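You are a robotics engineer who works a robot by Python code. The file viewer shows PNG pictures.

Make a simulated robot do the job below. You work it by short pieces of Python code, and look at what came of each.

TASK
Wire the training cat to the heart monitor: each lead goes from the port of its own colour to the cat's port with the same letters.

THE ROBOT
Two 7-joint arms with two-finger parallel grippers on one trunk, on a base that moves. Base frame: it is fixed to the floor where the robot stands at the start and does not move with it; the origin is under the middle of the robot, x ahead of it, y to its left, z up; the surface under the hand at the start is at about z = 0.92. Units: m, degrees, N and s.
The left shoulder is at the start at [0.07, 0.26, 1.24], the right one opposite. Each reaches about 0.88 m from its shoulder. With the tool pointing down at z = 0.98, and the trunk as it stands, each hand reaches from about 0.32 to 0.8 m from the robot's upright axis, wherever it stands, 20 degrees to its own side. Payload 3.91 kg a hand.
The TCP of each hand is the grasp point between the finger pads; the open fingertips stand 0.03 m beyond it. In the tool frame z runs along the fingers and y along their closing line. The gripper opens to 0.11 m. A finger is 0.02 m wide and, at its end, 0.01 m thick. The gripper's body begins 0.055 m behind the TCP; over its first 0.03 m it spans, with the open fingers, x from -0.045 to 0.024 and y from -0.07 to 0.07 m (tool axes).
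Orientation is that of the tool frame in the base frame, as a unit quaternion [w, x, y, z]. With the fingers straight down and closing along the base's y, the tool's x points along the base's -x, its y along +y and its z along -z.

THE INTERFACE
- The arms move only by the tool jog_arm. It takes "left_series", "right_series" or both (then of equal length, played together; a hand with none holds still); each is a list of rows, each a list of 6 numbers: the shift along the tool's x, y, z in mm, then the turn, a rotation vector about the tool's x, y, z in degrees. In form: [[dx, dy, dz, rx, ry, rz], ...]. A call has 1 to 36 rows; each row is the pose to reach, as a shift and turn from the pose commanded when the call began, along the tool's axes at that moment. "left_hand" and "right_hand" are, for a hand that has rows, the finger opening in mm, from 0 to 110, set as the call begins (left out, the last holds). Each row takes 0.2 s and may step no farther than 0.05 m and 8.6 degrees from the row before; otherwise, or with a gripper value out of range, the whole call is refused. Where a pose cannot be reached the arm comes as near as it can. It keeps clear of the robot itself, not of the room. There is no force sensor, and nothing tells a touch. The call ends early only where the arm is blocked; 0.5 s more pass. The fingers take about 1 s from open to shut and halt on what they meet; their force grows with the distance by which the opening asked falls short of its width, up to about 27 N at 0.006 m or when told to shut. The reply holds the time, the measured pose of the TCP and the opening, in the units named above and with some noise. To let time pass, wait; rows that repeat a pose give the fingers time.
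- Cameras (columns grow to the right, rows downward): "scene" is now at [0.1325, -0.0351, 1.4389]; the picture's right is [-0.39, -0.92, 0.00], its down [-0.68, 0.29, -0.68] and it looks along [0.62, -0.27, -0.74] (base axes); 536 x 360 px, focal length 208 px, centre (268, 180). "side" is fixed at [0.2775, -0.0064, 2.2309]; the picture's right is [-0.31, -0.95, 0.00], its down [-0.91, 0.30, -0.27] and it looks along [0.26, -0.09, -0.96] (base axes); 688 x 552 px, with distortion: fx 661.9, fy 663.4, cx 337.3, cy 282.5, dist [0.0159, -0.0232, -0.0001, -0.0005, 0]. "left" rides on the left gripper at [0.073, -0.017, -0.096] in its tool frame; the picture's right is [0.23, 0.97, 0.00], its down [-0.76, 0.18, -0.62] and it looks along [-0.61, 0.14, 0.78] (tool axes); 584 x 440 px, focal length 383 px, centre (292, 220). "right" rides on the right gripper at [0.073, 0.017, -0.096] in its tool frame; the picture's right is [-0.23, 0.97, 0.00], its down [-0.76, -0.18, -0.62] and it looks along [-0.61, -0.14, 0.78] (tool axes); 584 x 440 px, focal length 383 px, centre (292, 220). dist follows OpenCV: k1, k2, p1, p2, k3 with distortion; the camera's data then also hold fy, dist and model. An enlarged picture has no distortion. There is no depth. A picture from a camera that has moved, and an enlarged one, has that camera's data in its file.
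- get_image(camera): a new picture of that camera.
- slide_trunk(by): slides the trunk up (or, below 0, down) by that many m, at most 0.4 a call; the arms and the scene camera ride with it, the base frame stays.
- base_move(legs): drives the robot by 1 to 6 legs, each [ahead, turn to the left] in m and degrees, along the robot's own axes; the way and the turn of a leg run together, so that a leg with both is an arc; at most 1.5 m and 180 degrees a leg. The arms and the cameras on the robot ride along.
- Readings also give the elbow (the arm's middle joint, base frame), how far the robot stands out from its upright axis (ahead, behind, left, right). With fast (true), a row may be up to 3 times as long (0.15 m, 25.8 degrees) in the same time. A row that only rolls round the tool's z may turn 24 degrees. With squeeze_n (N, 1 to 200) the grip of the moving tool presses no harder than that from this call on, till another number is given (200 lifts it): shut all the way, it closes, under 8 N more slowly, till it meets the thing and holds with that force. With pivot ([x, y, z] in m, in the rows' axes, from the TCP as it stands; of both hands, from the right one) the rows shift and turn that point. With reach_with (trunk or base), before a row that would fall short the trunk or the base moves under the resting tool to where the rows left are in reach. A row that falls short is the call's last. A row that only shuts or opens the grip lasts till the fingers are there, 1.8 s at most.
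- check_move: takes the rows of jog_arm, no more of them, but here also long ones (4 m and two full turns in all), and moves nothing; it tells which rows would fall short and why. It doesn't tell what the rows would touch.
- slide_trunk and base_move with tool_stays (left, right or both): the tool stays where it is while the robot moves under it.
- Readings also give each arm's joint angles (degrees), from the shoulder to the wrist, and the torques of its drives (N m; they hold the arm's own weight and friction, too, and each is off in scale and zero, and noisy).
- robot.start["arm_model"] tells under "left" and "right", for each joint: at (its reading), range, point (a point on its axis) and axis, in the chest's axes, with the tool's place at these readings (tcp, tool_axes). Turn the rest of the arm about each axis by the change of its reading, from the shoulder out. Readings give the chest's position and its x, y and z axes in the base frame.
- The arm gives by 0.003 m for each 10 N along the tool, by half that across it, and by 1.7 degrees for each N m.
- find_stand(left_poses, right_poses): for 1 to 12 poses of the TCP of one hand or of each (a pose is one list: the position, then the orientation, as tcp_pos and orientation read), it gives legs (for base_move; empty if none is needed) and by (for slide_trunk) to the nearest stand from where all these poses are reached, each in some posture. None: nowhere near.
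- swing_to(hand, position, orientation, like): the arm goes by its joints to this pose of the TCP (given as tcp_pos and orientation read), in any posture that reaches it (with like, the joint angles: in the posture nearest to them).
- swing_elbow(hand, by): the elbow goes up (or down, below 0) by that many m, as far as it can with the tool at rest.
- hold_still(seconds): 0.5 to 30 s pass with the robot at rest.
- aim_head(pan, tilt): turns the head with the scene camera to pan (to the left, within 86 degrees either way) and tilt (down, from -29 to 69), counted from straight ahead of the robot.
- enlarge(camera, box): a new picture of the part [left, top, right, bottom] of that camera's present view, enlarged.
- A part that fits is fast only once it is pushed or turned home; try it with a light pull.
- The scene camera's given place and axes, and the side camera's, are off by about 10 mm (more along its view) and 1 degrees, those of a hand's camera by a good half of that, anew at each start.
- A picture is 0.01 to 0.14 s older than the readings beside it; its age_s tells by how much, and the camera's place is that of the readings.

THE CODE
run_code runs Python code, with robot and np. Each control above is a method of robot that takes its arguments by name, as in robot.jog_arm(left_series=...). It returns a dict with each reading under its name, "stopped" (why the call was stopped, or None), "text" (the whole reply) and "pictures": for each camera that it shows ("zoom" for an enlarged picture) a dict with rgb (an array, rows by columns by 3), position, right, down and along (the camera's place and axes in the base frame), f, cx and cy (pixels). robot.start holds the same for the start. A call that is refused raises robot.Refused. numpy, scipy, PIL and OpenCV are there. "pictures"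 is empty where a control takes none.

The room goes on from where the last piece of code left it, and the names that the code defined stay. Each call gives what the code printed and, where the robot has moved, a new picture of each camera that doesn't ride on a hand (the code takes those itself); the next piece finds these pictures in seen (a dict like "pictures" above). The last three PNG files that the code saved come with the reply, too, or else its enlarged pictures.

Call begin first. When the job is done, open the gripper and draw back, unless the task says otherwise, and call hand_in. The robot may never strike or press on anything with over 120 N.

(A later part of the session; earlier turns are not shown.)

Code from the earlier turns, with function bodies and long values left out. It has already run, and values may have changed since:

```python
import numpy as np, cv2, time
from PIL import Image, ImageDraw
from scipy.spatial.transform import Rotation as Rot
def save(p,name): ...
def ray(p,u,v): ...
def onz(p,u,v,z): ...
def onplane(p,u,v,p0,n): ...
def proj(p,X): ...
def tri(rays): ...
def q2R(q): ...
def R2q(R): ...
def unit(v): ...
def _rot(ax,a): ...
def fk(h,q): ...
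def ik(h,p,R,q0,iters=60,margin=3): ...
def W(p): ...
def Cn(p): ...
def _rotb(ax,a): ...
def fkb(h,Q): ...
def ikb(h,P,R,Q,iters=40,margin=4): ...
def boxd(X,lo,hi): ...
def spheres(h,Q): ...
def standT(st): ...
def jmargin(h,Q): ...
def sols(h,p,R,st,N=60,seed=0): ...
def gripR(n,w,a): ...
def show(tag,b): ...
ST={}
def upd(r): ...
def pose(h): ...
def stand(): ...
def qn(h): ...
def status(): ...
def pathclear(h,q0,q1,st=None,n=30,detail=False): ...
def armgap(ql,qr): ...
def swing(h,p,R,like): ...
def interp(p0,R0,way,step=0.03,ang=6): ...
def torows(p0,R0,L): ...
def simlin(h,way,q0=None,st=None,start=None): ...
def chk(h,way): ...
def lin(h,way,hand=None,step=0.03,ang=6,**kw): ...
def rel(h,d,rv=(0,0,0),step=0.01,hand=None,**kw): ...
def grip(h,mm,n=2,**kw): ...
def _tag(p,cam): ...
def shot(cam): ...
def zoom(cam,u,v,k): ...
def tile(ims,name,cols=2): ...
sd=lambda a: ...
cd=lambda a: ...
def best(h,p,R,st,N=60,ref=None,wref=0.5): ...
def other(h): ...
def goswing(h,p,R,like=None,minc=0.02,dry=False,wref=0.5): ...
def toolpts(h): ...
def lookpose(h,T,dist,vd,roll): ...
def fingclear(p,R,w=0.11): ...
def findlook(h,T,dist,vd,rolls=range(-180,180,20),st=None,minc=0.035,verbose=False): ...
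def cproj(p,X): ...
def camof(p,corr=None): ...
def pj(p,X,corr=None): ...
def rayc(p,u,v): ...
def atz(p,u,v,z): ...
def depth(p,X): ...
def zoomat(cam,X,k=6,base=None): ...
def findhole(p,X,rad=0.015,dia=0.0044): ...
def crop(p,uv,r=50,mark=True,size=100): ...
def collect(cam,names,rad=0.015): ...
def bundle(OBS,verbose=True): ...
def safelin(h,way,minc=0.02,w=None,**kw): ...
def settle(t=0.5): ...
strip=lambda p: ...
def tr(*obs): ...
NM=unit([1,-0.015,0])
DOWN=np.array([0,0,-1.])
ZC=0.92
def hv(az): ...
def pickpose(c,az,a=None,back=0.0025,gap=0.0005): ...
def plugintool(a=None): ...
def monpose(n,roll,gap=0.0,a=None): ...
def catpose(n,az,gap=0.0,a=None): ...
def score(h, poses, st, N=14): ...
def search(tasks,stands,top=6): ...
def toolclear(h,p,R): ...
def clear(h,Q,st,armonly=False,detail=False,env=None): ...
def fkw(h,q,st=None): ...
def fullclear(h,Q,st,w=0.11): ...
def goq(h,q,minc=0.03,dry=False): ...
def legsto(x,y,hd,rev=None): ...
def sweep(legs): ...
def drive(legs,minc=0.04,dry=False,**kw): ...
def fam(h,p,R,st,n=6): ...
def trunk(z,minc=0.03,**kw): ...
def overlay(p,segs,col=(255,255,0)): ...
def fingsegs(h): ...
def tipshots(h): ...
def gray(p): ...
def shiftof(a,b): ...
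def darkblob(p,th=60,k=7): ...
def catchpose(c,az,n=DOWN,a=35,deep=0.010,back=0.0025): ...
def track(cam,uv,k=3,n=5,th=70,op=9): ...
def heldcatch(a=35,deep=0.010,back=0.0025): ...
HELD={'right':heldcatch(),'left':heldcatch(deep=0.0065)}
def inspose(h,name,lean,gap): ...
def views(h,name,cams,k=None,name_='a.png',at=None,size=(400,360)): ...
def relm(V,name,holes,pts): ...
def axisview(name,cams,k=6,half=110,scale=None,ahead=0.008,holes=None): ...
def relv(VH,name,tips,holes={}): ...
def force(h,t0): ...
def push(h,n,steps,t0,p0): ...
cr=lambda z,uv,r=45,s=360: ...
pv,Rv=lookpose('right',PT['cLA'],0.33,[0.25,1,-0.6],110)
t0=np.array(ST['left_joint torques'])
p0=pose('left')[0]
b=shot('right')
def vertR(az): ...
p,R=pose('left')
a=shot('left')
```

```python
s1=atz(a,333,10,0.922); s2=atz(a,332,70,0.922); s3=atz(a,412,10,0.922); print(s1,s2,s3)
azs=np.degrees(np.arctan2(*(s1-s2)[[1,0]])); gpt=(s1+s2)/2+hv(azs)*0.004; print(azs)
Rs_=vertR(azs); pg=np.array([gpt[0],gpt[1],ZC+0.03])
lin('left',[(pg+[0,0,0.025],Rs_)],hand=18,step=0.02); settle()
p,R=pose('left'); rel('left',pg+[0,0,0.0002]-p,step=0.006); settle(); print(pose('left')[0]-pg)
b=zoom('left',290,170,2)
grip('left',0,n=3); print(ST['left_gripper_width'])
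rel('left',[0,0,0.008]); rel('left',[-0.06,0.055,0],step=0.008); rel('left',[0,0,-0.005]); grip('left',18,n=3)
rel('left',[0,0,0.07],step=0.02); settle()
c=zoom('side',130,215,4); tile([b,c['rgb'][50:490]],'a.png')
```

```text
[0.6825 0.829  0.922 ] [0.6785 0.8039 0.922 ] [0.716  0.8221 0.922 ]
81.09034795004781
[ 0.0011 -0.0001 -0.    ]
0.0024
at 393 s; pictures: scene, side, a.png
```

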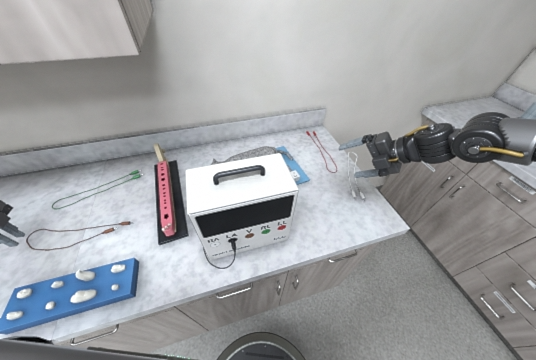

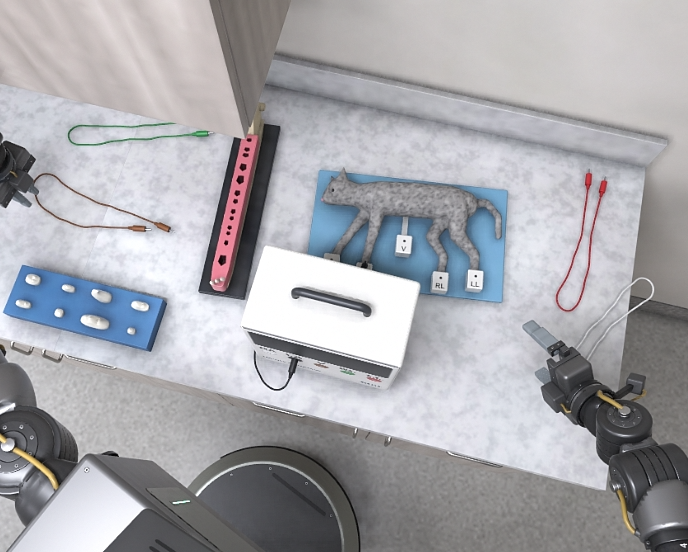

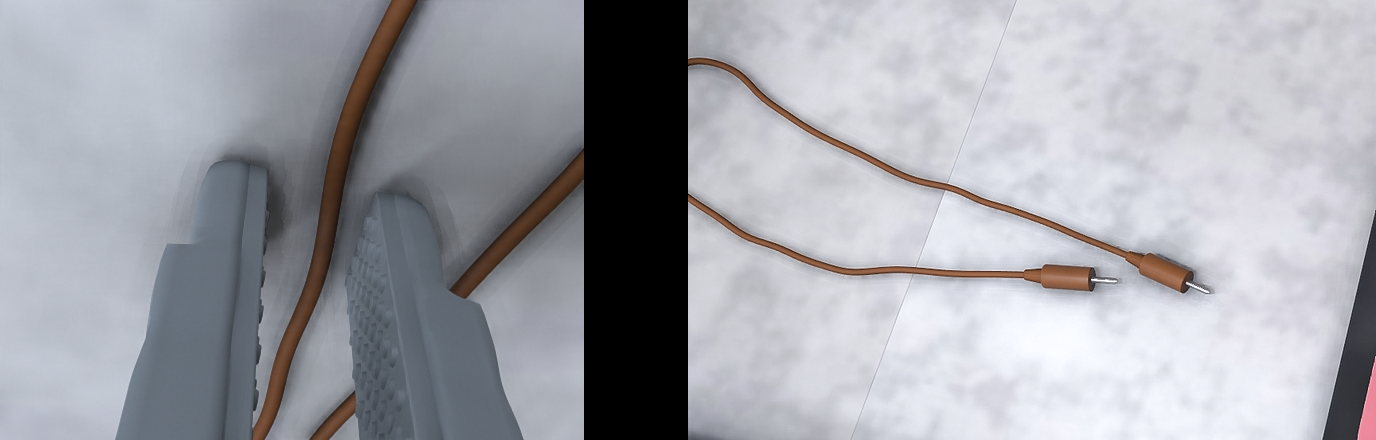

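```python
def plugat(z,tip,rear):
    T=atz(z,*tip,0.9265); B=atz(z,*rear,0.9265); u=unit(T-B); return T-0.0258*u,float(np.degrees(np.arctan2(u[1],u[0])))
cb1,ab1=plugat(c,(523,343),(456,313)); cb2,ab2=plugat(c,(430,331),(355,327)); print(cb1,ab1,cb2,ab2)
HELD['left']=heldcatch(deep=0.0065); HELD['right']=heldcatch()
for zt in (1.26,1.33,1.4):
    st=stand()[:3]+(zt,); show(('b1',zt),best('left',*pickpose(cb1,ab1),st)); show(('b2',zt),best('left',*pickpose(cb2,ab2),st))
for st in [(-0.198,0.368,-16,1.41),(-0.198,0.368,-28,1.41),(-0.22,0.30,0,1.41),(-0.22,0.30,-20,1.41)]:
    for ro in (-15,-35,-55): show((st,'mV',ro),best('left',*inspose('left','mV',ro,0.01),st))
for st in [(0.012,0.303,-16,1.38),(0.012,0.303,0,1.38),(0.012,0.303,15,1.38)]:
    for az in (60,80): show((st,'cV',az),best('right',*inspose('right','cV',az,0.01),st))
```

```text
[0.6486 0.6169 0.9265] -101.07711271426356 [0.6337 0.6671 0.9265] -79.50780946495954
('b1', 1.26) ([77, 62, -106, 42, -78, 70, 167], 'arm 0.058 jm 5 all 0.033')
('b2', 1.26) ([18, 85, -42, 75, -38, 52, -146], 'arm 0.058 jm 26 all 0.033')
('b1', 1.33) ([59, 59, -130, 34, 63, 78, -80], 'arm 0.058 jm 17 all 0.033')
('b2', 1.33) ([58, 81, -106, 69, -3, 56, -129], 'arm 0.058 jm 41 all 0.033')
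('b1', 1.4) ([50, 55, -116, 29, 29, 82, -113], 'arm 0.058 jm 27 all 0.033')
('b2', 1.4) ([46, 70, -111, 53, 27, 58, -111], 'arm 0.043 jm 36 all 0.033')
((-0.198, 0.368, -16, 1.41), 'mV', -15) ([57, 12, -94, 95, 3, -87, -68], 'arm 0.119 jm 28 all 0.073')
((-0.198, 0.368, -16, 1.41), 'mV', -35) ([31, 8, -73, 95, 55, -59, -126], 'arm 0.119 jm 29 all 0.072')
((-0.198, 0.368, -16, 1.41), 'mV', -55) ([20, 9, -58, 97, 37, -41, -108], 'arm 0.119 jm 32 all 0.069')
((-0.198, 0.368, -28, 1.41), 'mV', -15) ([54, 25, -89, 106, -11, -95, -52], 'arm 0.112 jm 20 all 0.073')
((-0.198, 0.368, -28, 1.41), 'mV', -35) ([71, 23, -110, 108, -42, -87, 13], 'arm 0.095 jm 28 all 0.072')
((-0.198, 0.368, -28, 1.41), 'mV', -55) ([14, 18, -54, 106, 48, -42, -112], 'arm 0.119 jm 36 all 0.069')
((-0.22, 0.3, 0, 1.41), 'mV', -15) ([46, 2, -85, 85, 28, -71, -112], 'arm 0.119 jm 25 all 0.073')
((-0.22, 0.3, 0, 1.41), 'mV', -35) ([34, 5, -70, 89, 24, -54, -109], 'arm 0.119 jm 28 all 0.072')
((-0.22, 0.3, 0, 1.41), 'mV', -55) ([30, 8, -66, 89, 19, -37, -91], 'arm 0.119 jm 31 all 0.069')
((-0.22, 0.3, -20, 1.41), 'mV', -15) ([57, 22, -83, 103, -55, -87, -18], 'arm 0.111 jm 28 all 0.073')
((-0.22, 0.3, -20, 1.41), 'mV', -35) ([21, 18, -57, 106, 47, -57, -129], 'arm 0.119 jm 37 all 0.072')
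((-0.22, 0.3, -20, 1.41), 'mV', -55) ([20, 26, -60, 106, 36, -43, -97], 'arm 0.119 jm 38 all 0.069')
((0.012, 0.303, -16, 1.38), 'cV', 60) None
((0.012, 0.303, -16, 1.38), 'cV', 80) None
((0.012, 0.303, 0, 1.38), 'cV', 60) ([69, 24, -68, 49, -60, 1, 45], 'arm 0.054 jm 24 all 0.044')
((0.012, 0.303, 0, 1.38), 'cV', 80) ([81, 15, -112, 30, -46, 44, 43], 'arm 0.060 jm 28 all 0.057')
((0.012, 0.303, 15, 1.38), 'cV', 60) ([55, 50, -56, 74, -59, -4, 56], 'arm 0.054 jm 25 all 0.044')
((0.012, 0.303, 15, 1.38), 'cV', 80) ([77, 47, -97, 63, -47, 25, 46], 'arm 0.093 jm 37 all 0.057')
at 393 s; pictures: none, as the robot has not moved
```

```python
pk,Rk=pickpose(cb2,ab2)
trunk(1.34,tool_stays='left')
Rm=gripR(hv(-20),[0,0,-1],75)
ok=safelin('left',[(np.array([0.62,0.8,1.05]),vertR(10)),(np.array([0.62,0.72,1.04]),gripR(hv(-60),[0,0,-1],60)),(pk+[0,0,0.035],Rk)],hand=26); settle(); status()
z=zoomat('left',cb2,3); save(z,'a.png'); print(Cn(ST['left_elbow']))
```

```text
trunk {'left': (0.018, 'fingers'), 'right': (0.128, 'fingers')}
OFF left 0.0031 0.1 time: 401.5
left_tcp_pos: [0.9011, 0.2479, 0.9801]
left_orientation: [-0.382, -0.499, 0.734, -0.259]
left_gripper_width: 0.0265
left_joint angles: [73.8, 82.5, -120.8, 72.4, -2.4, 54.9, -127.1]
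left_joint torques: [8.14, 6.17, 5.25, -1.97, 0.96, 0.47, -0.07]
left_elbow: [0.7649, 0.5106, 1.3035]
right_tcp_pos: [0.351, -0.3864, 1.1137]
right_orientation: [-0.297, 0.704, -0.58, 0.283]
right_gripper_w
stand [  0.012   0.303 -22.31    1.341] t 402.0
left [0.6329 0.6878 0.98  ] z [ 0.147 -0.805 -0.574] x [ 0.104 -0.565  0.819] w 0.0265 q [74.0, 83.0, -121.0, 73.0, -2.0, 55.0, -127.0] clr 0.062
right [ 0.5024 -0.1414  1.1133] z [ 0.582  0.47  -0.664] x [ 0.664 -0.746  0.054] w 0.0997 q [102.0, 48.0, -122.0, 97.0, -18.0, 13.0, -9.0] clr 0.178
[0.3781 0.8383 1.3035]
at 402 s; pictures: scene, side, a.png
```

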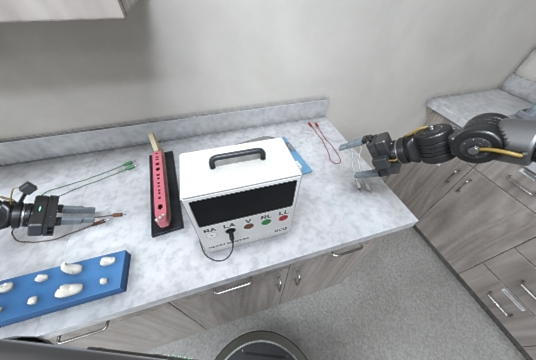

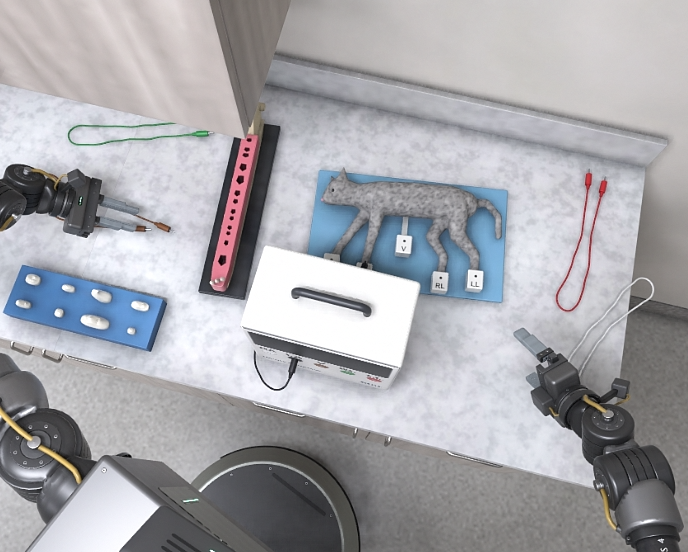

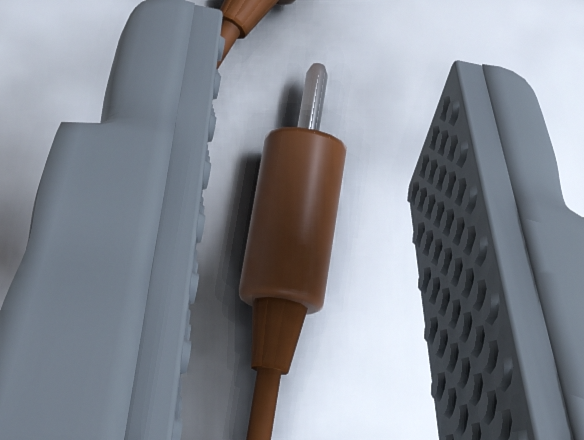

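```python
def dopick(h,c,az,opening=20):
    pk,Rk=pickpose(c,az)
    lin(h,[(pk+[0,0,0.016],Rk)],hand=opening,step=0.01); settle()
    p,R=pose(h); rv=np.degrees(Rot.from_matrix(Rk@R.T).as_rotvec())
    rel(h,pk+[0,0,0.004]-p,rv if np.linalg.norm(rv)>0.7 else (0,0,0),step=0.005); settle()
    p,R=pose(h); t0=np.array(ST[h+'_joint torques']); d=pk-p; print('err',(d*1000).round(1))
    rel(h,[d[0]*0.7,d[1]*0.7,d[2]-0.0012],step=0.002); settle(); p,R=pose(h); print('corner z %.4f'%(p+R@[-0.01,0,0.03])[2],'F',force(h,t0).round(1))
    z0=zoomat(h,c,3); grip(h,0,n=3); uv=pj(shot(h),c)
    rel(h,[0,0,0.04]); settle(); print('w',ST[h+'_gripper_width']); z1=zoom(h,*uv,3); tile([z0,z1],'a.png'); return z1
c_,a_=plugat(z,(318,64),(281,296)); print(c_,a_)
zb=dopick('left',c_,a_)
```

```text
[0.6337 0.6664 0.9265] -80.10970602341591
err [ 0.8 -0.3 -6.7]
corner z 0.9204 F [-0.7  1.4 -1.4]
w 0.0114
at 409 s; pictures: scene, side, a.png
```

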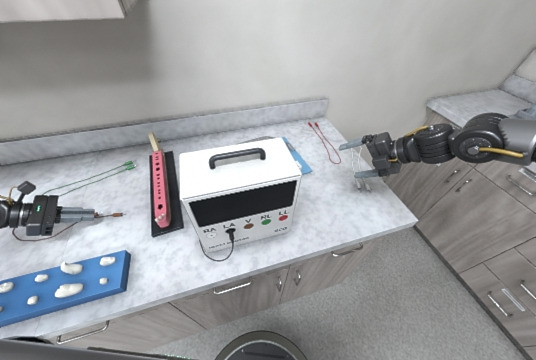

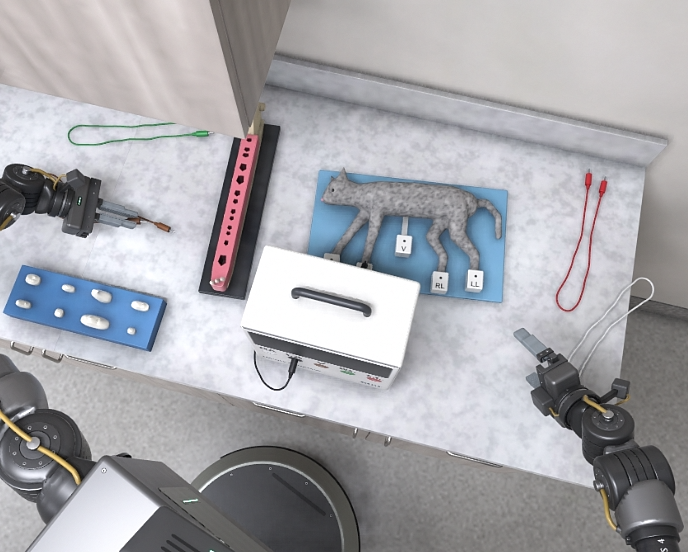

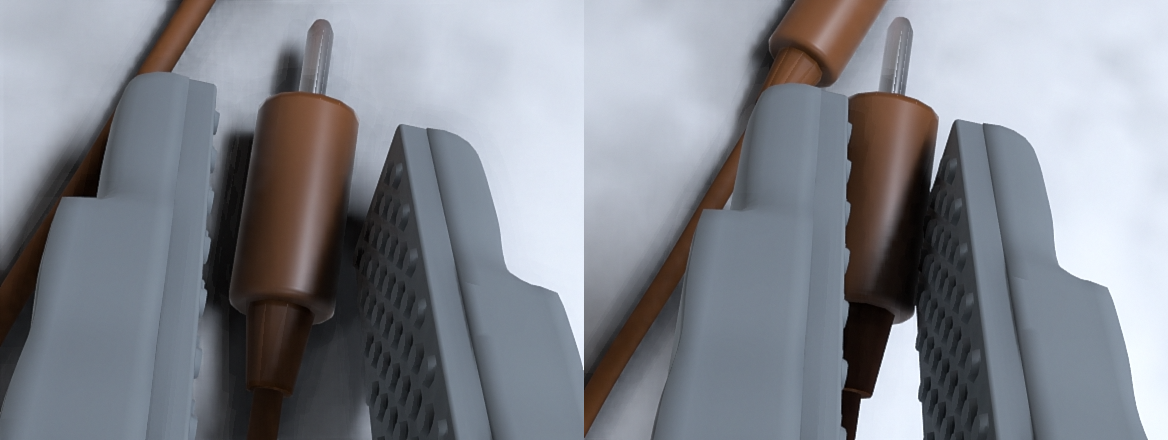

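```python
st=stand()[:3]+(1.42,)
for yaw,pit,pos in [(-45,0,[0.545,0.60,1.68]),(-20,-20,[0.545,0.60,1.68]),(0,-40,[0.55,0.60,1.68]),(-45,-30,[0.545,0.60,1.68])]:
    print(yaw,pit); fam('left',np.array(pos),gripR(hv(yaw),[0,0,-1],pit),st,5)
```

```text
-45 0
   [91, 86, -10, 115, -74, 13, -65] ez 1.45 c 0.091 jm 10
   [162, 89, -85, 115, -68, 15, -64] ez 1.46 c 0.091 jm 8
   [27, 91, 49, 115, -67, 15, -63] ez 1.46 c 0.091 jm 17
   [58, 119, -18, 118, -20, 21, -55] ez 1.54 c 0.091 jm 26
   [40, 143, -37, 118, 25, 20, -46] ez 1.66 c 0.091 jm 4
-20 -20
   [60, 83, 20, 138, -74, -26, -50] ez 1.43 c 0.124 jm 6
   [160, 92, -88, 138, -64, -27, -51] ez 1.44 c 0.124 jm 6
   [121, 93, -50, 138, -61, -27, -51] ez 1.44 c 0.124 jm 6
   [46, 136, -32, 137, 13, -29, -58] ez 1.62 c 0.124 jm 7
   [40, 143, -37, 137, 26, -29, -59] ez 1.66 c 0.124 jm 4
0 -40
  none
-45 -30
   [33, 66, 50, 128, -55, -4, -72] ez 1.32 c 0.079 jm 16
   [57, 55, 47, 127, -79, -5, -74] ez 1.33 c 0.079 jm 5
   [148, 105, -94, 128, -21, -3, -70] ez 1.36 c 0.079 jm 16
   [109, 106, -68, 128, -6, -3, -69] ez 1.41 c 0.079 jm 16
   [19, 142, -55, 127, 79, -5, -64] ez 1.69 c 0.079 jm 5
at 409 s; pictures: none, as the robot has not moved
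```

```python
p,R=pose('right'); Rz=Rot.from_euler('z',-30,degrees=True).as_matrix(); s=np.array([*stand()[:2],0])
safelin('right',[(p+[-0.05,-0.05,0.08],R),(s+Rz@(p-s)*[0.95,0.95,1]+[0,0,0.08],Rz@R)])
ok=safelin('left',[(np.array([0.60,0.66,1.10]),gripR(hv(-60),[0,0,-1],30)),(np.array([0.555,0.63,1.17]),gripR(hv(-35),[0,0,-1],10))],step=0.02)
print(qn('left'),Cn(ST['left_elbow']))
print(min(fullclear('right',qn('right'),s_) for s_ in sweep([[0,28]])))
st=(0.012,0.303,6,1.42)
for yaw,pit,pos in [(-20,-20,[0.545,0.60,1.68]),(-30,-10,[0.545,0.60,1.68]),(-30,0,[0.55,0.62,1.4])]:
    print(yaw,pit); fam('left',np.array(pos),gripR(hv(yaw),[0,0,-1],pit),st,4)
```

```text
[  97.7  120.  -126.8  131.2   10.4    0.3 -112.8] [0.155  0.8936 1.3032]
(0.169, 'fingers')
-20 -20
   [77, 25, 3, 121, -77, -43, -82] ez 1.37 c 0.124 jm 7
   [82, -19, 18, 121, 64, -107, 100] ez 1.40 c 0.118 jm 4
   [133, 60, -104, 123, -6, -37, -67] ez 1.56 c 0.124 jm 21
   [-13, 143, 14, 122, 35, -38, -57] ez 1.71 c 0.124 jm 4
-30 -10
   [84, 34, -5, 113, -78, -25, -75] ez 1.42 c 0.114 jm 6
   [111, 60, -66, 116, -32, -16, -65] ez 1.51 c 0.114 jm 28
   [157, 55, -135, 117, 2, -15, -55] ez 1.63 c 0.114 jm 12
   [-9, 143, 10, 116, 31, -16, -47] ez 1.72 c 0.114 jm 4
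-30 0
   [38, 24, 19, 127, -80, -23, -99] ez 1.17 c 0.123 jm 4
   [80, 72, -82, 128, 1, -20, -94] ez 1.40 c 0.123 jm 16
   [123, 65, -141, 128, 25, -20, -92] ez 1.50 c 0.123 jm 6
   [-44, 143, -6, 127, 68, -22, -89] ez 1.62 c 0.123 jm 4
at 416 s; pictures: scene, side
```

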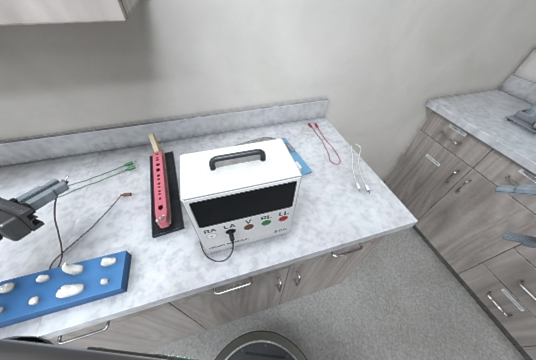

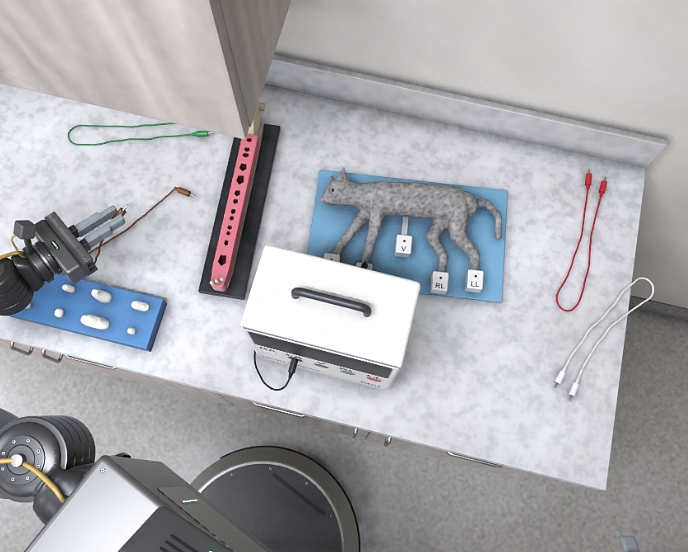

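```python
upd(robot.base_move(legs=[[0,28]],tool_stays='left')); status(); print(Cn(ST['left_elbow']))
upd(robot.aim_head(pan=30,tilt=35))
```

```text
stand [0.01  0.303 5.309 1.349] t 420.4
left [0.5551 0.6264 1.1689] z [ 0.807 -0.566 -0.17 ] x [ 0.138 -0.1    0.985] w 0.0114 q [97.0, 65.0, -133.0, 118.0, 27.0, -9.0, -103.0] clr 0.126
right [ 0.4602 -0.1412  1.1927] z [ 0.599  0.449 -0.663] x [ 0.637 -0.769  0.053] w 0.0997 q [130.0, 106.0, -112.0, 126.0, -62.0, 8.0, -9.0] clr 0.215
[0.2082 0.9202 1.3496]
at 422 s; pictures: scene, side
```

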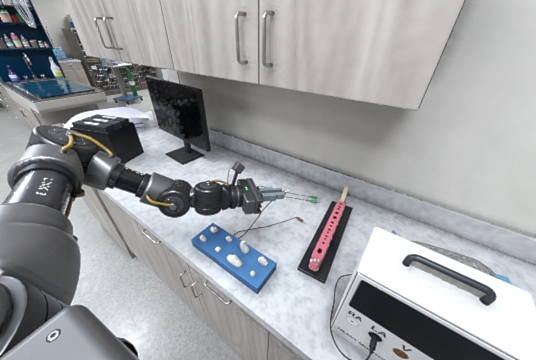

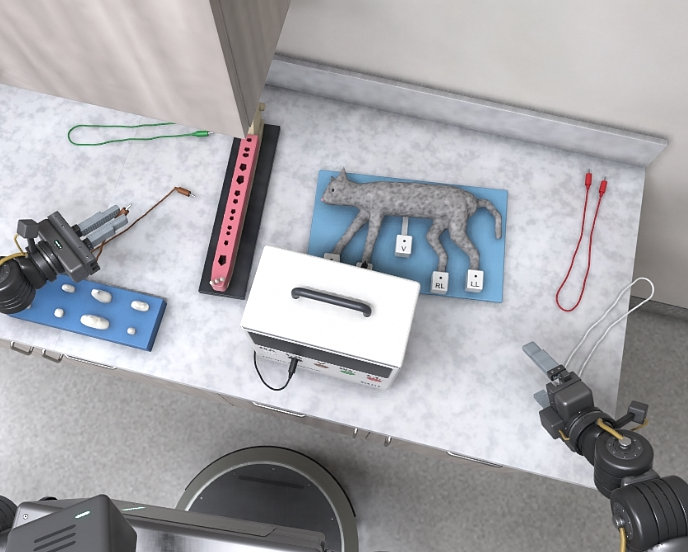

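```python
Rup=gripR(hv(-30),[0,0,-1],-10)
upd(robot.swing_elbow(hand='left',by=-0.12))
ok=safelin('left',[(np.array([0.545,0.615,1.33]),Rup)],step=0.015); upd(robot.swing_elbow(hand='left',by=-0.08)); print(qn('left'))
trunk(1.42,minc=0.02); a=zoom('scene',290,250,2.5)
ok=ok and safelin('left',[(np.array([0.545,0.615,1.58]),Rup)],step=0.006); b=zoom('scene',290,250,2.5)
ok=ok and safelin('left',[(np.array([0.545,0.615,1.70]),Rup)],step=0.01); status()
tile([a,b],'a.png')
```

```text
[  28.9   54.6  -17.2  128.9  -16.2  -18.3 -108.1]
trunk {'left': (0.045, 'fingers'), 'right': (0.173, 'fingers')}
stand [0.011 0.302 5.281 1.419] t 440.4
left [0.5436 0.6154 1.7003] z [ 0.856 -0.488  0.169] x [-0.148  0.082  0.986] w 0.0114 q [93.0, 50.0, -28.0, 111.0, -59.0, -17.0, -71.0] clr 0.052
right [ 0.4613 -0.1405  1.2643] z [ 0.6    0.45  -0.661] x [ 0.637 -0.769  0.054] w 0.0997 q [130.0, 106.0, -112.0, 126.0, -62.0, 8.0, -9.0] clr 0.250
at 441 s; pictures: scene, side, a.png
```

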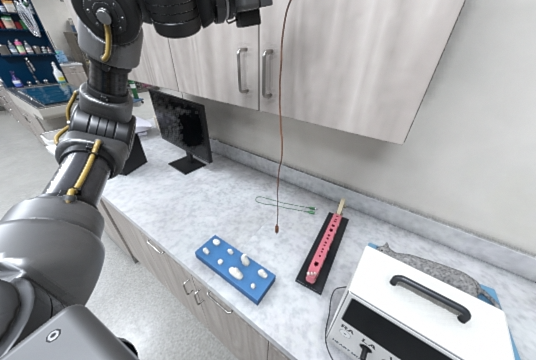

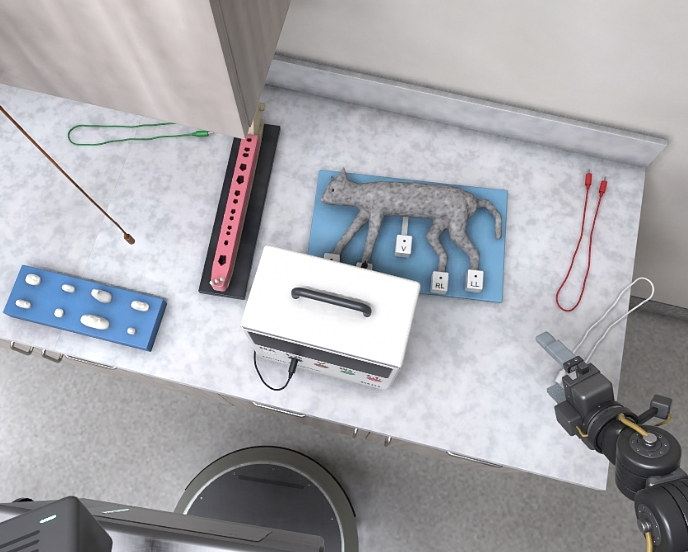

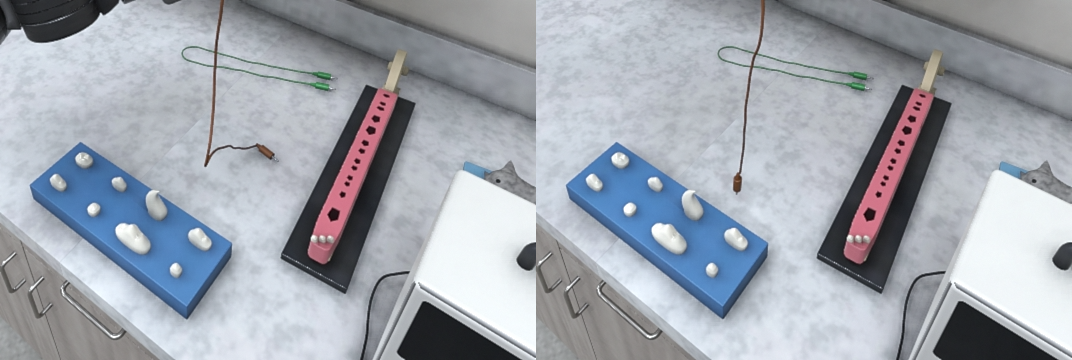

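```python
ok=drive([[-0.23,0]],minc=0.03)
ok=ok and safelin('left',[(np.array([0.28,0.30,1.70]),gripR(hv(-45),[0,0,-1],-10))],step=0.012)
upd(robot.aim_head(pan=-8,tilt=45))
pc,Rcatch=catchpose([0.275,0.30,1.09],75)
safelin('right',[(pc+[-0.03,-0.2,0.06],Rcatch)],hand=60)
settle(25); status()
b=zoomat('side',[0.275,0.30,1.09],6); a=zoomat('scene',[0.275,0.30,1.09],6); tile([a,b['rgb'][94:454]],'a.png')
```

```text
drive [[-0.23, 0.0]] -> [-0.218  0.281  5.281  1.419] {'left': (0.035, 'fingers'), 'right': (0.197, 'fingers')}
 at [-0.217  0.282  5.397  1.42 ]
stand [-0.215  0.282  5.397  1.42 ] t 481.4
left [0.2813 0.3011 1.6991] z [ 0.695 -0.699  0.168] x [-0.118  0.12   0.986] w 0.0114 q [102.0, 18.0, -41.0, 115.0, -59.0, -38.0, -58.0] clr 0.167
right [0.241  0.0859 1.1698] z [ 0.149  0.554 -0.819] x [-0.213 -0.791 -0.574] w 0.0595 q [106.0, 61.0, -120.0, 130.0, -38.0, -2.0, 85.0] clr 0.128
at 481 s; pictures: scene, side, a.png
```

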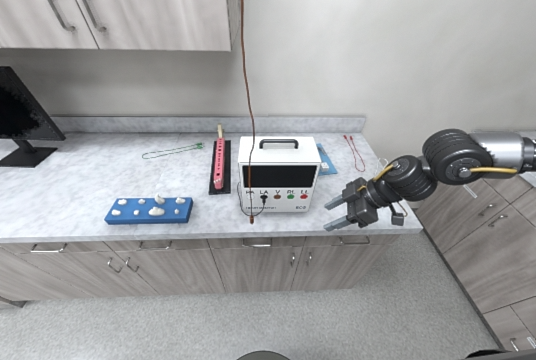

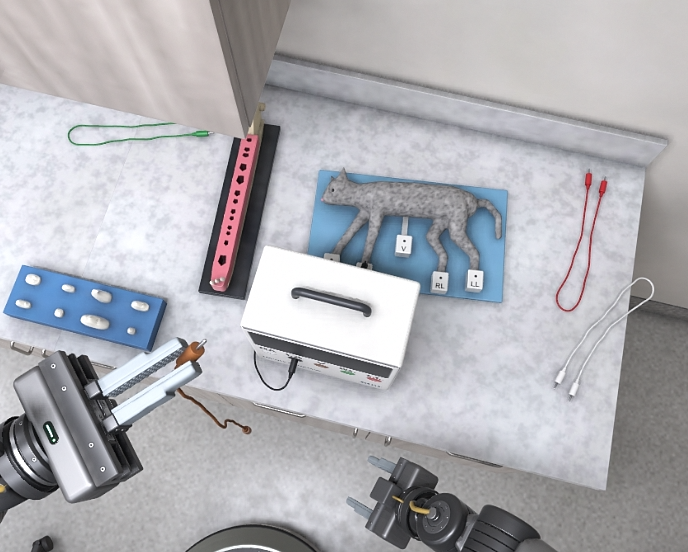

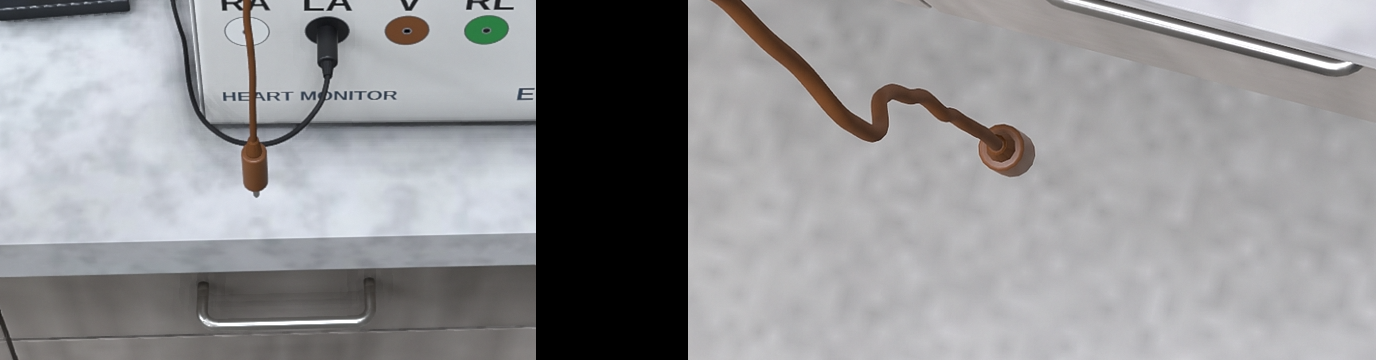

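```python
cB,e=tr((a,(255.5,167)),(b,(319,244.5))); print(cB,e)
pc,Rcatch=catchpose(cB,75)
safelin('right',[(pc-0.035*hv(75),Rcatch)],hand=50,step=0.02); settle()
a=zoomat('right',cB,3); b=zoomat('scene',cB,6); tile([a,b],'a.png')
```

```text
[0.2809 0.3072 1.0943] [0.001 0.001]
at 484 s; pictures: scene, side, a.png
```

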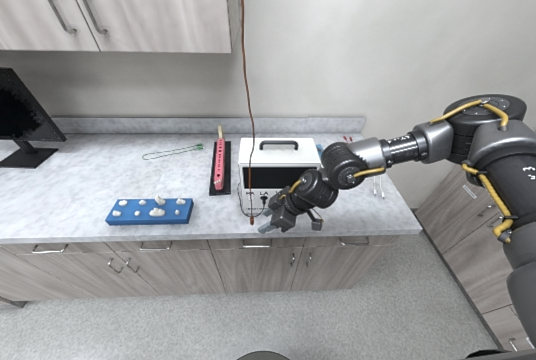

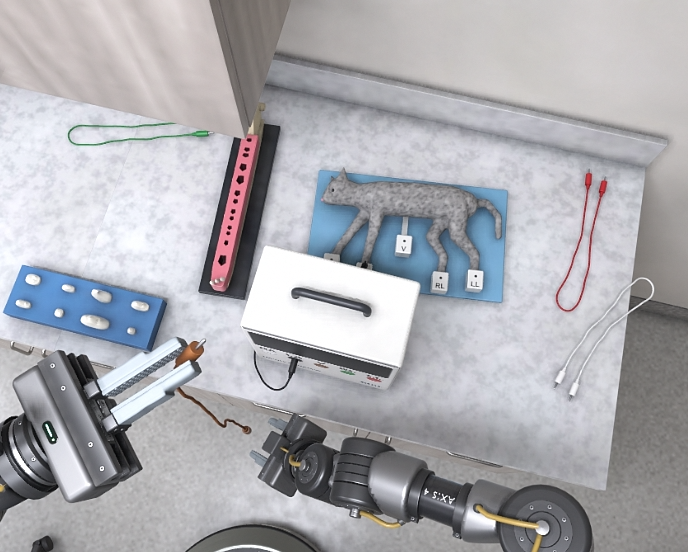

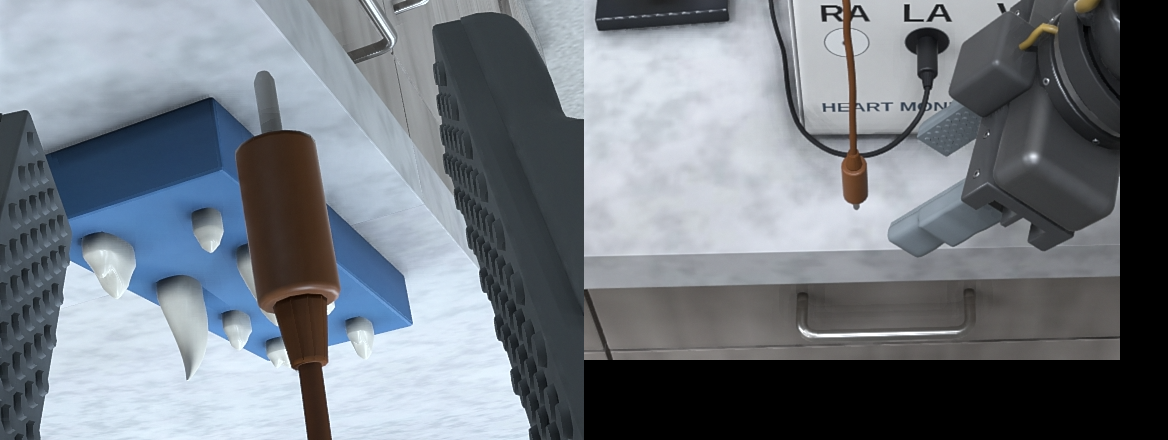

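```python
def docatch(h,T,Bt,az):
    n=unit(T-Bt); cB=T-0.0258*n; print('n',n,np.linalg.norm(T-Bt).round(4))
    if np.degrees(np.arccos(-n[2]))<2.5: n=DOWN
    pc,Rcatch=catchpose(cB,az,n=n)
    lin(h,[(pc,Rcatch)],hand=32,step=0.008); settle(); d=pc-pose(h)[0]; print('err',(d*1000).round(1))
    if np.linalg.norm(d)>0.0012: rel(h,d); settle()
    uv=pj(shot(h),cB); z0=zoom(h,*uv,3); grip(h,0,n=3); z1=zoom(h,*uv,3); print('w',ST[h+'_gripper_width']); tile([z0,z1],'a.png')
T,e1=tr((a,(263,71)),(b,(272,209))); Bt,e2=tr((a,(310,364)),(b,(269.5,151))); print(e1,e2)
docatch('right',T,Bt,75)
if ST['right_gripper_width']>0.009:
    safelin('left',[(np.array([0.29,0.36,1.45]),gripR(hv(-35),[0,0,-1],5))],step=0.02)
    safelin('right',[(np.array([0.31,0.02,1.13]),gripR(DOWN,hv(70),35))],step=0.02)
    upd(robot.swing_elbow(hand='left',by=-0.15))
    status()
```

```text
[0.0005 0.0005] [0.0001 0.0001]
n [-0.0026  0.0104 -0.9999] 0.0505
err [ 1.1  0.6 -1.5]
w 0.0117
stand [-0.214  0.282  5.397  1.417] t 497.0
left [0.2902 0.3608 1.4509] z [ 0.817 -0.571 -0.08 ] x [ 0.068 -0.043  0.997] w 0.0114 q [78.0, 22.0, -42.0, 138.0, -82.0, -53.0, -44.0] clr 0.215
right [0.3105 0.0192 1.1275] z [ 0.196  0.538 -0.82 ] x [-0.277 -0.772 -0.573] w 0.0117 q [101.0, 63.0, -122.0, 113.0, -34.0, 6.0, 74.0] clr 0.111
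at 497 s; pictures: scene, side, a.png
```

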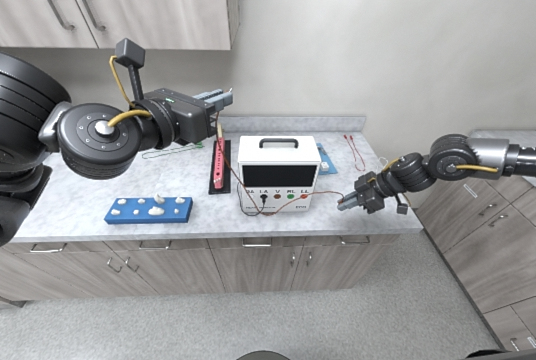

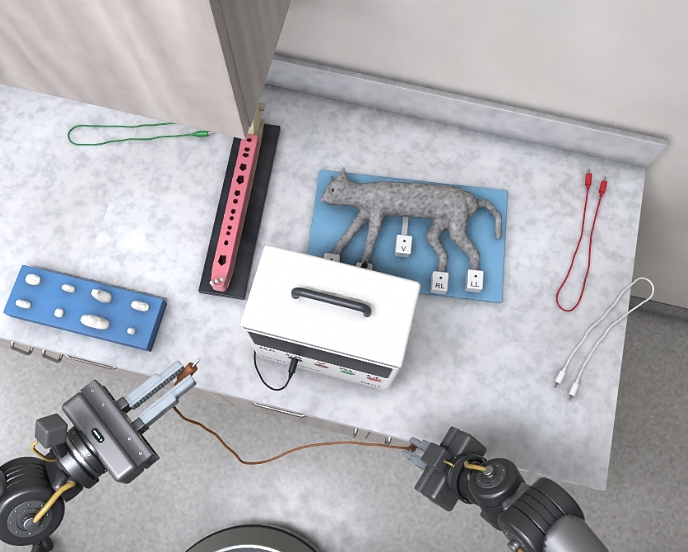

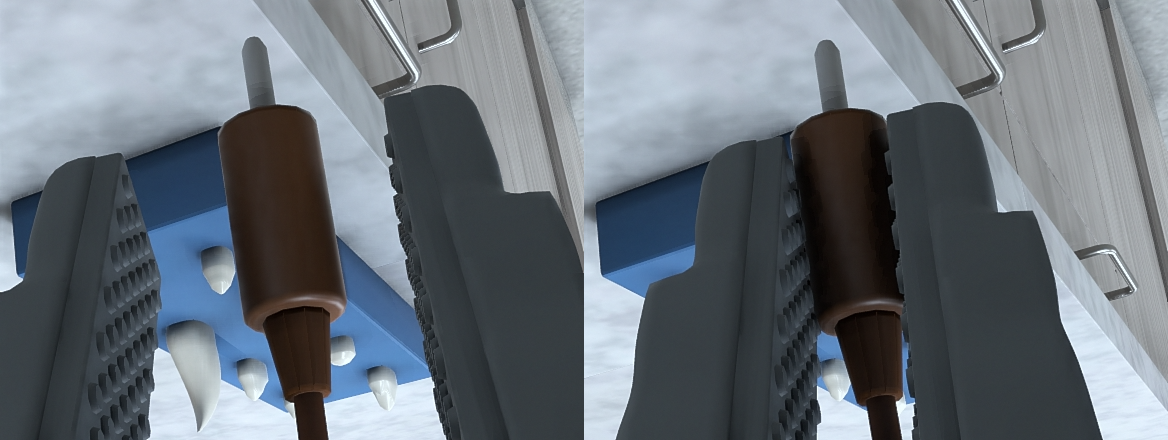

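```python
p1,R1=inspose('left','mV',-35,0.07); p2,R2=inspose('left','mV',-35,0.012)
ok=safelin('left',[(np.array([0.32,0.31,1.25]),gripR(hv(-25),[0,0,-1],20)),(p1+[0,0,0.04],R1),(p1,R1)],step=0.02); print(qn('left'))
if ok:
    p,R=pose('left'); safelin('left',[(p2,R2)],minc=0.012,step=0.01); settle()
status()
b=shot('right'); save(b,'b.png')
VH=axisview('mV',['left','right','side','scene'],k=5,ahead=0.012)
```

```text
[  59.1    5.5 -113.4   95.9   27.7  -65.3  -69. ]
stand [-0.215  0.282  5.397  1.422] t 504.5
left [0.3676 0.2271 1.039 ] z [ 0.814 -0.341 -0.471] x [0.581 0.459 0.672] w 0.0114 q [57.0, 6.0, -102.0, 86.0, 14.0, -56.0, -65.0] clr 0.074
right [0.3109 0.0192 1.1276] z [ 0.194  0.539 -0.819] x [-0.276 -0.772 -0.573] w 0.0117 q [100.0, 63.0, -122.0, 113.0, -34.0, 6.0, 73.0] clr 0.111
{'left': [175.4, 54.4], 'right': [74.8, 229.8], 'side': [224.3, 65.5], 'scene': [184.5, 141.0]}
at 505 s; pictures: scene, side, b.png, a.png
```

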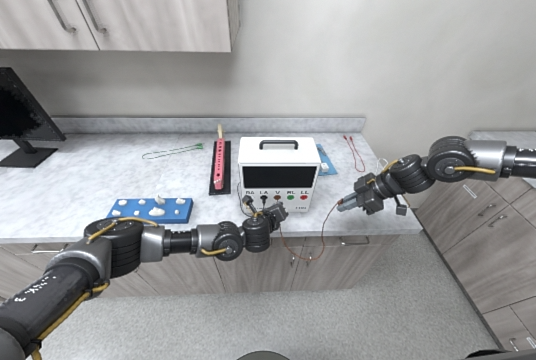

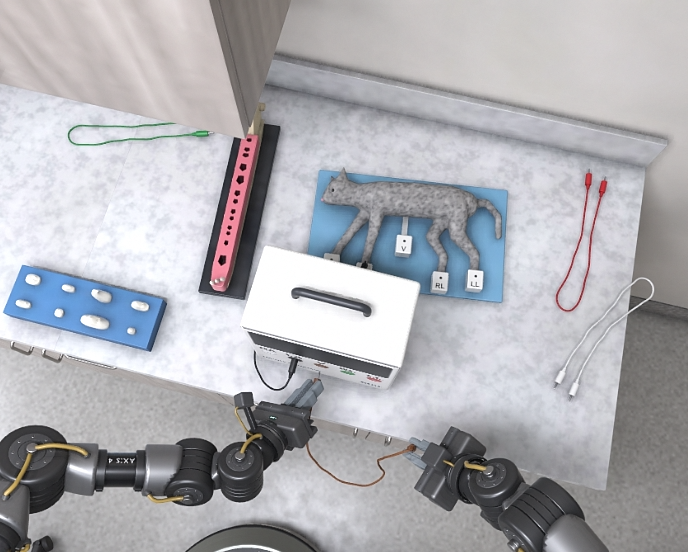

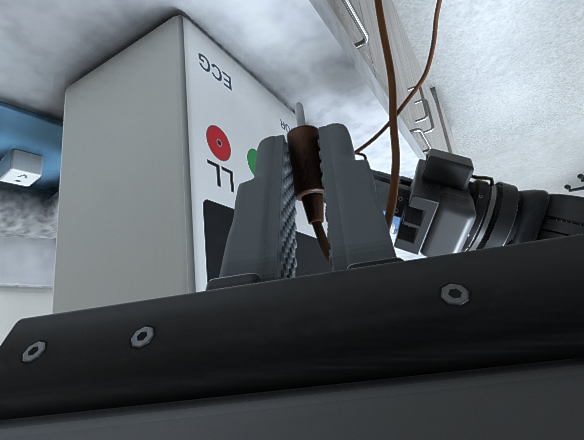

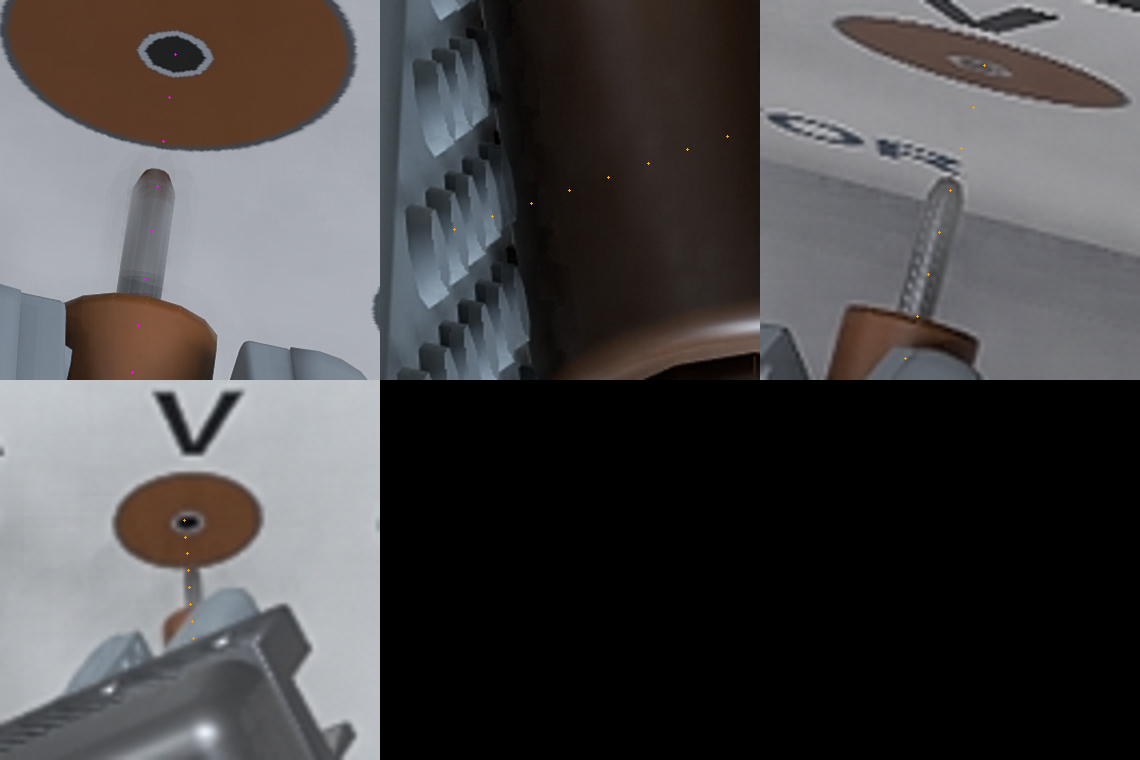

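```python
g,lat=relv(VH,'mV',{'left':(155,172),'side':(190,179),'scene':(192,187)},{'side':(220,66),'scene':(188,142)})
rel('left',NM*(g-0.003)-lat,step=0.003); settle()
VH=axisview('mV',['left','side','scene'],k=5,ahead=0.006)
```

```text
gap 10.6 lat [ 0.    0.06 -0.41] [0.02, 0.17, 0.22]
{'left': [204.3, 125.3], 'side': [206.6, 128.8], 'scene': [188.1, 165.0]}
at 506 s; pictures: scene, side, a.png
```

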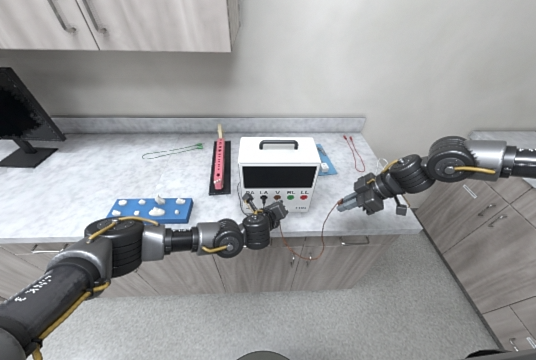

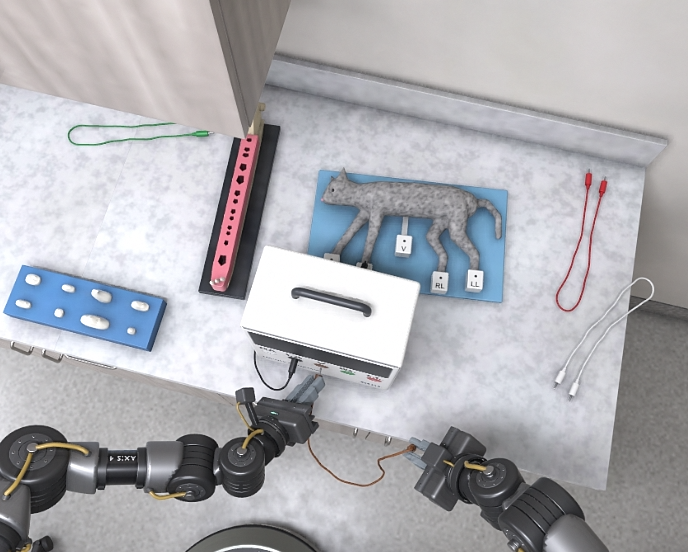

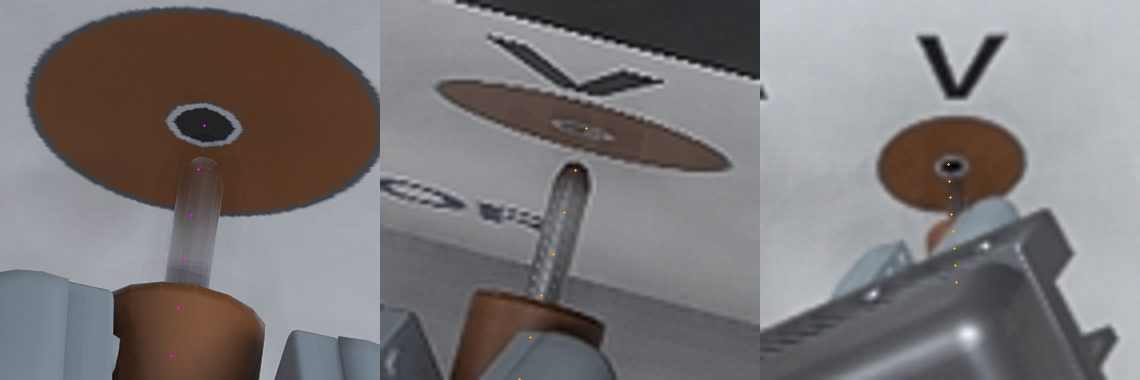

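```python
def insert(h,name,g,lat,cams):
    n=NM if name[0]=='m' else DOWN; t0=np.array(ST[h+'_joint torques']); p0=pose(h)[0]; cmd=0; home=False
    first=True
    for i in range(14):
        s=(g+0.003) if first else (0.004 if cmd<g+0.010 else 0.002)
        rel(h,n*s-(lat*0.8 if first else 0),step=0.0015); settle(); cmd+=s; first=False
        d=(pose(h)[0]-p0)@n-g; F=force(h,t0); print('cmd %.1f depth %.1f F'%((cmd-g)*1000,d*1000),F.round(1),ST[h+'_gripper_width'])
        if d<0.003 and cmd-g>0.006: print('MISSED'); rel(h,-n*cmd,step=0.002); return False
        if d>0.0113 and (cmd-g)-d>0.0062: home=True; break
        if (cmd-g)-d>0.010 or F@n>16: print('HIGH FORCE'); break
    a=axisview(name,cams,k=5,ahead=0.004); im1=np.array(Image.open('a.png'))
    over=(cmd-g)-d
    if home:
        rel(h,-n*(over+0.002),step=0.002); settle(); print('pull depth %.1f F'%(((pose(h)[0]-p0)@n-g)*1000),force(h,t0).round(1))
        rel(h,n*0.002); settle(); print('neutral F',force(h,t0).round(1))
    else: rel(h,-n*over,step=0.002)
    return home
g,lat=relv(VH,'mV',{'left':(203,160),'side':(197,164),'scene':(195,179)},{'side':(202,129),'scene':(191,166)})
insert('left','mV',g,lat,['left','side'])
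```

```text
gap 3.0 lat [-0.   -0.29  0.1 ] [0.04, 0.26, 0.33]
cmd 3.0 depth 3.3 F [ 0.7  0.2 -0.1] 0.0114
cmd 7.0 depth 6.2 F [ 6.5 -1.  -0.5] 0.0114
cmd 11.0 depth 8.6 F [ 6.4 -1.2  0.5] 0.0114
cmd 13.0 depth 10.7 F [ 6.3 -0.6  0.2] 0.0114
cmd 15.0 depth 11.3 F [10.2 -1.4  1.3] 0.0114
cmd 17.0 depth 14.0 F [ 8.2 -2.3 -0.1] 0.0114
cmd 19.0 depth 14.3 F [ 9.1 -2.5 -0.2] 0.0114
cmd 21.0 depth 14.4 F [13.8 -4.2 -1. ] 0.0114
{'left': [197.3, 142.1], 'side': [200.7, 148.7]}
pull depth 14.1 F [-0.8 -0.4 -0.8]
neutral F [ 0.5 -0.5 -0.6]
at 519 s; pictures: scene, side, a.png
```

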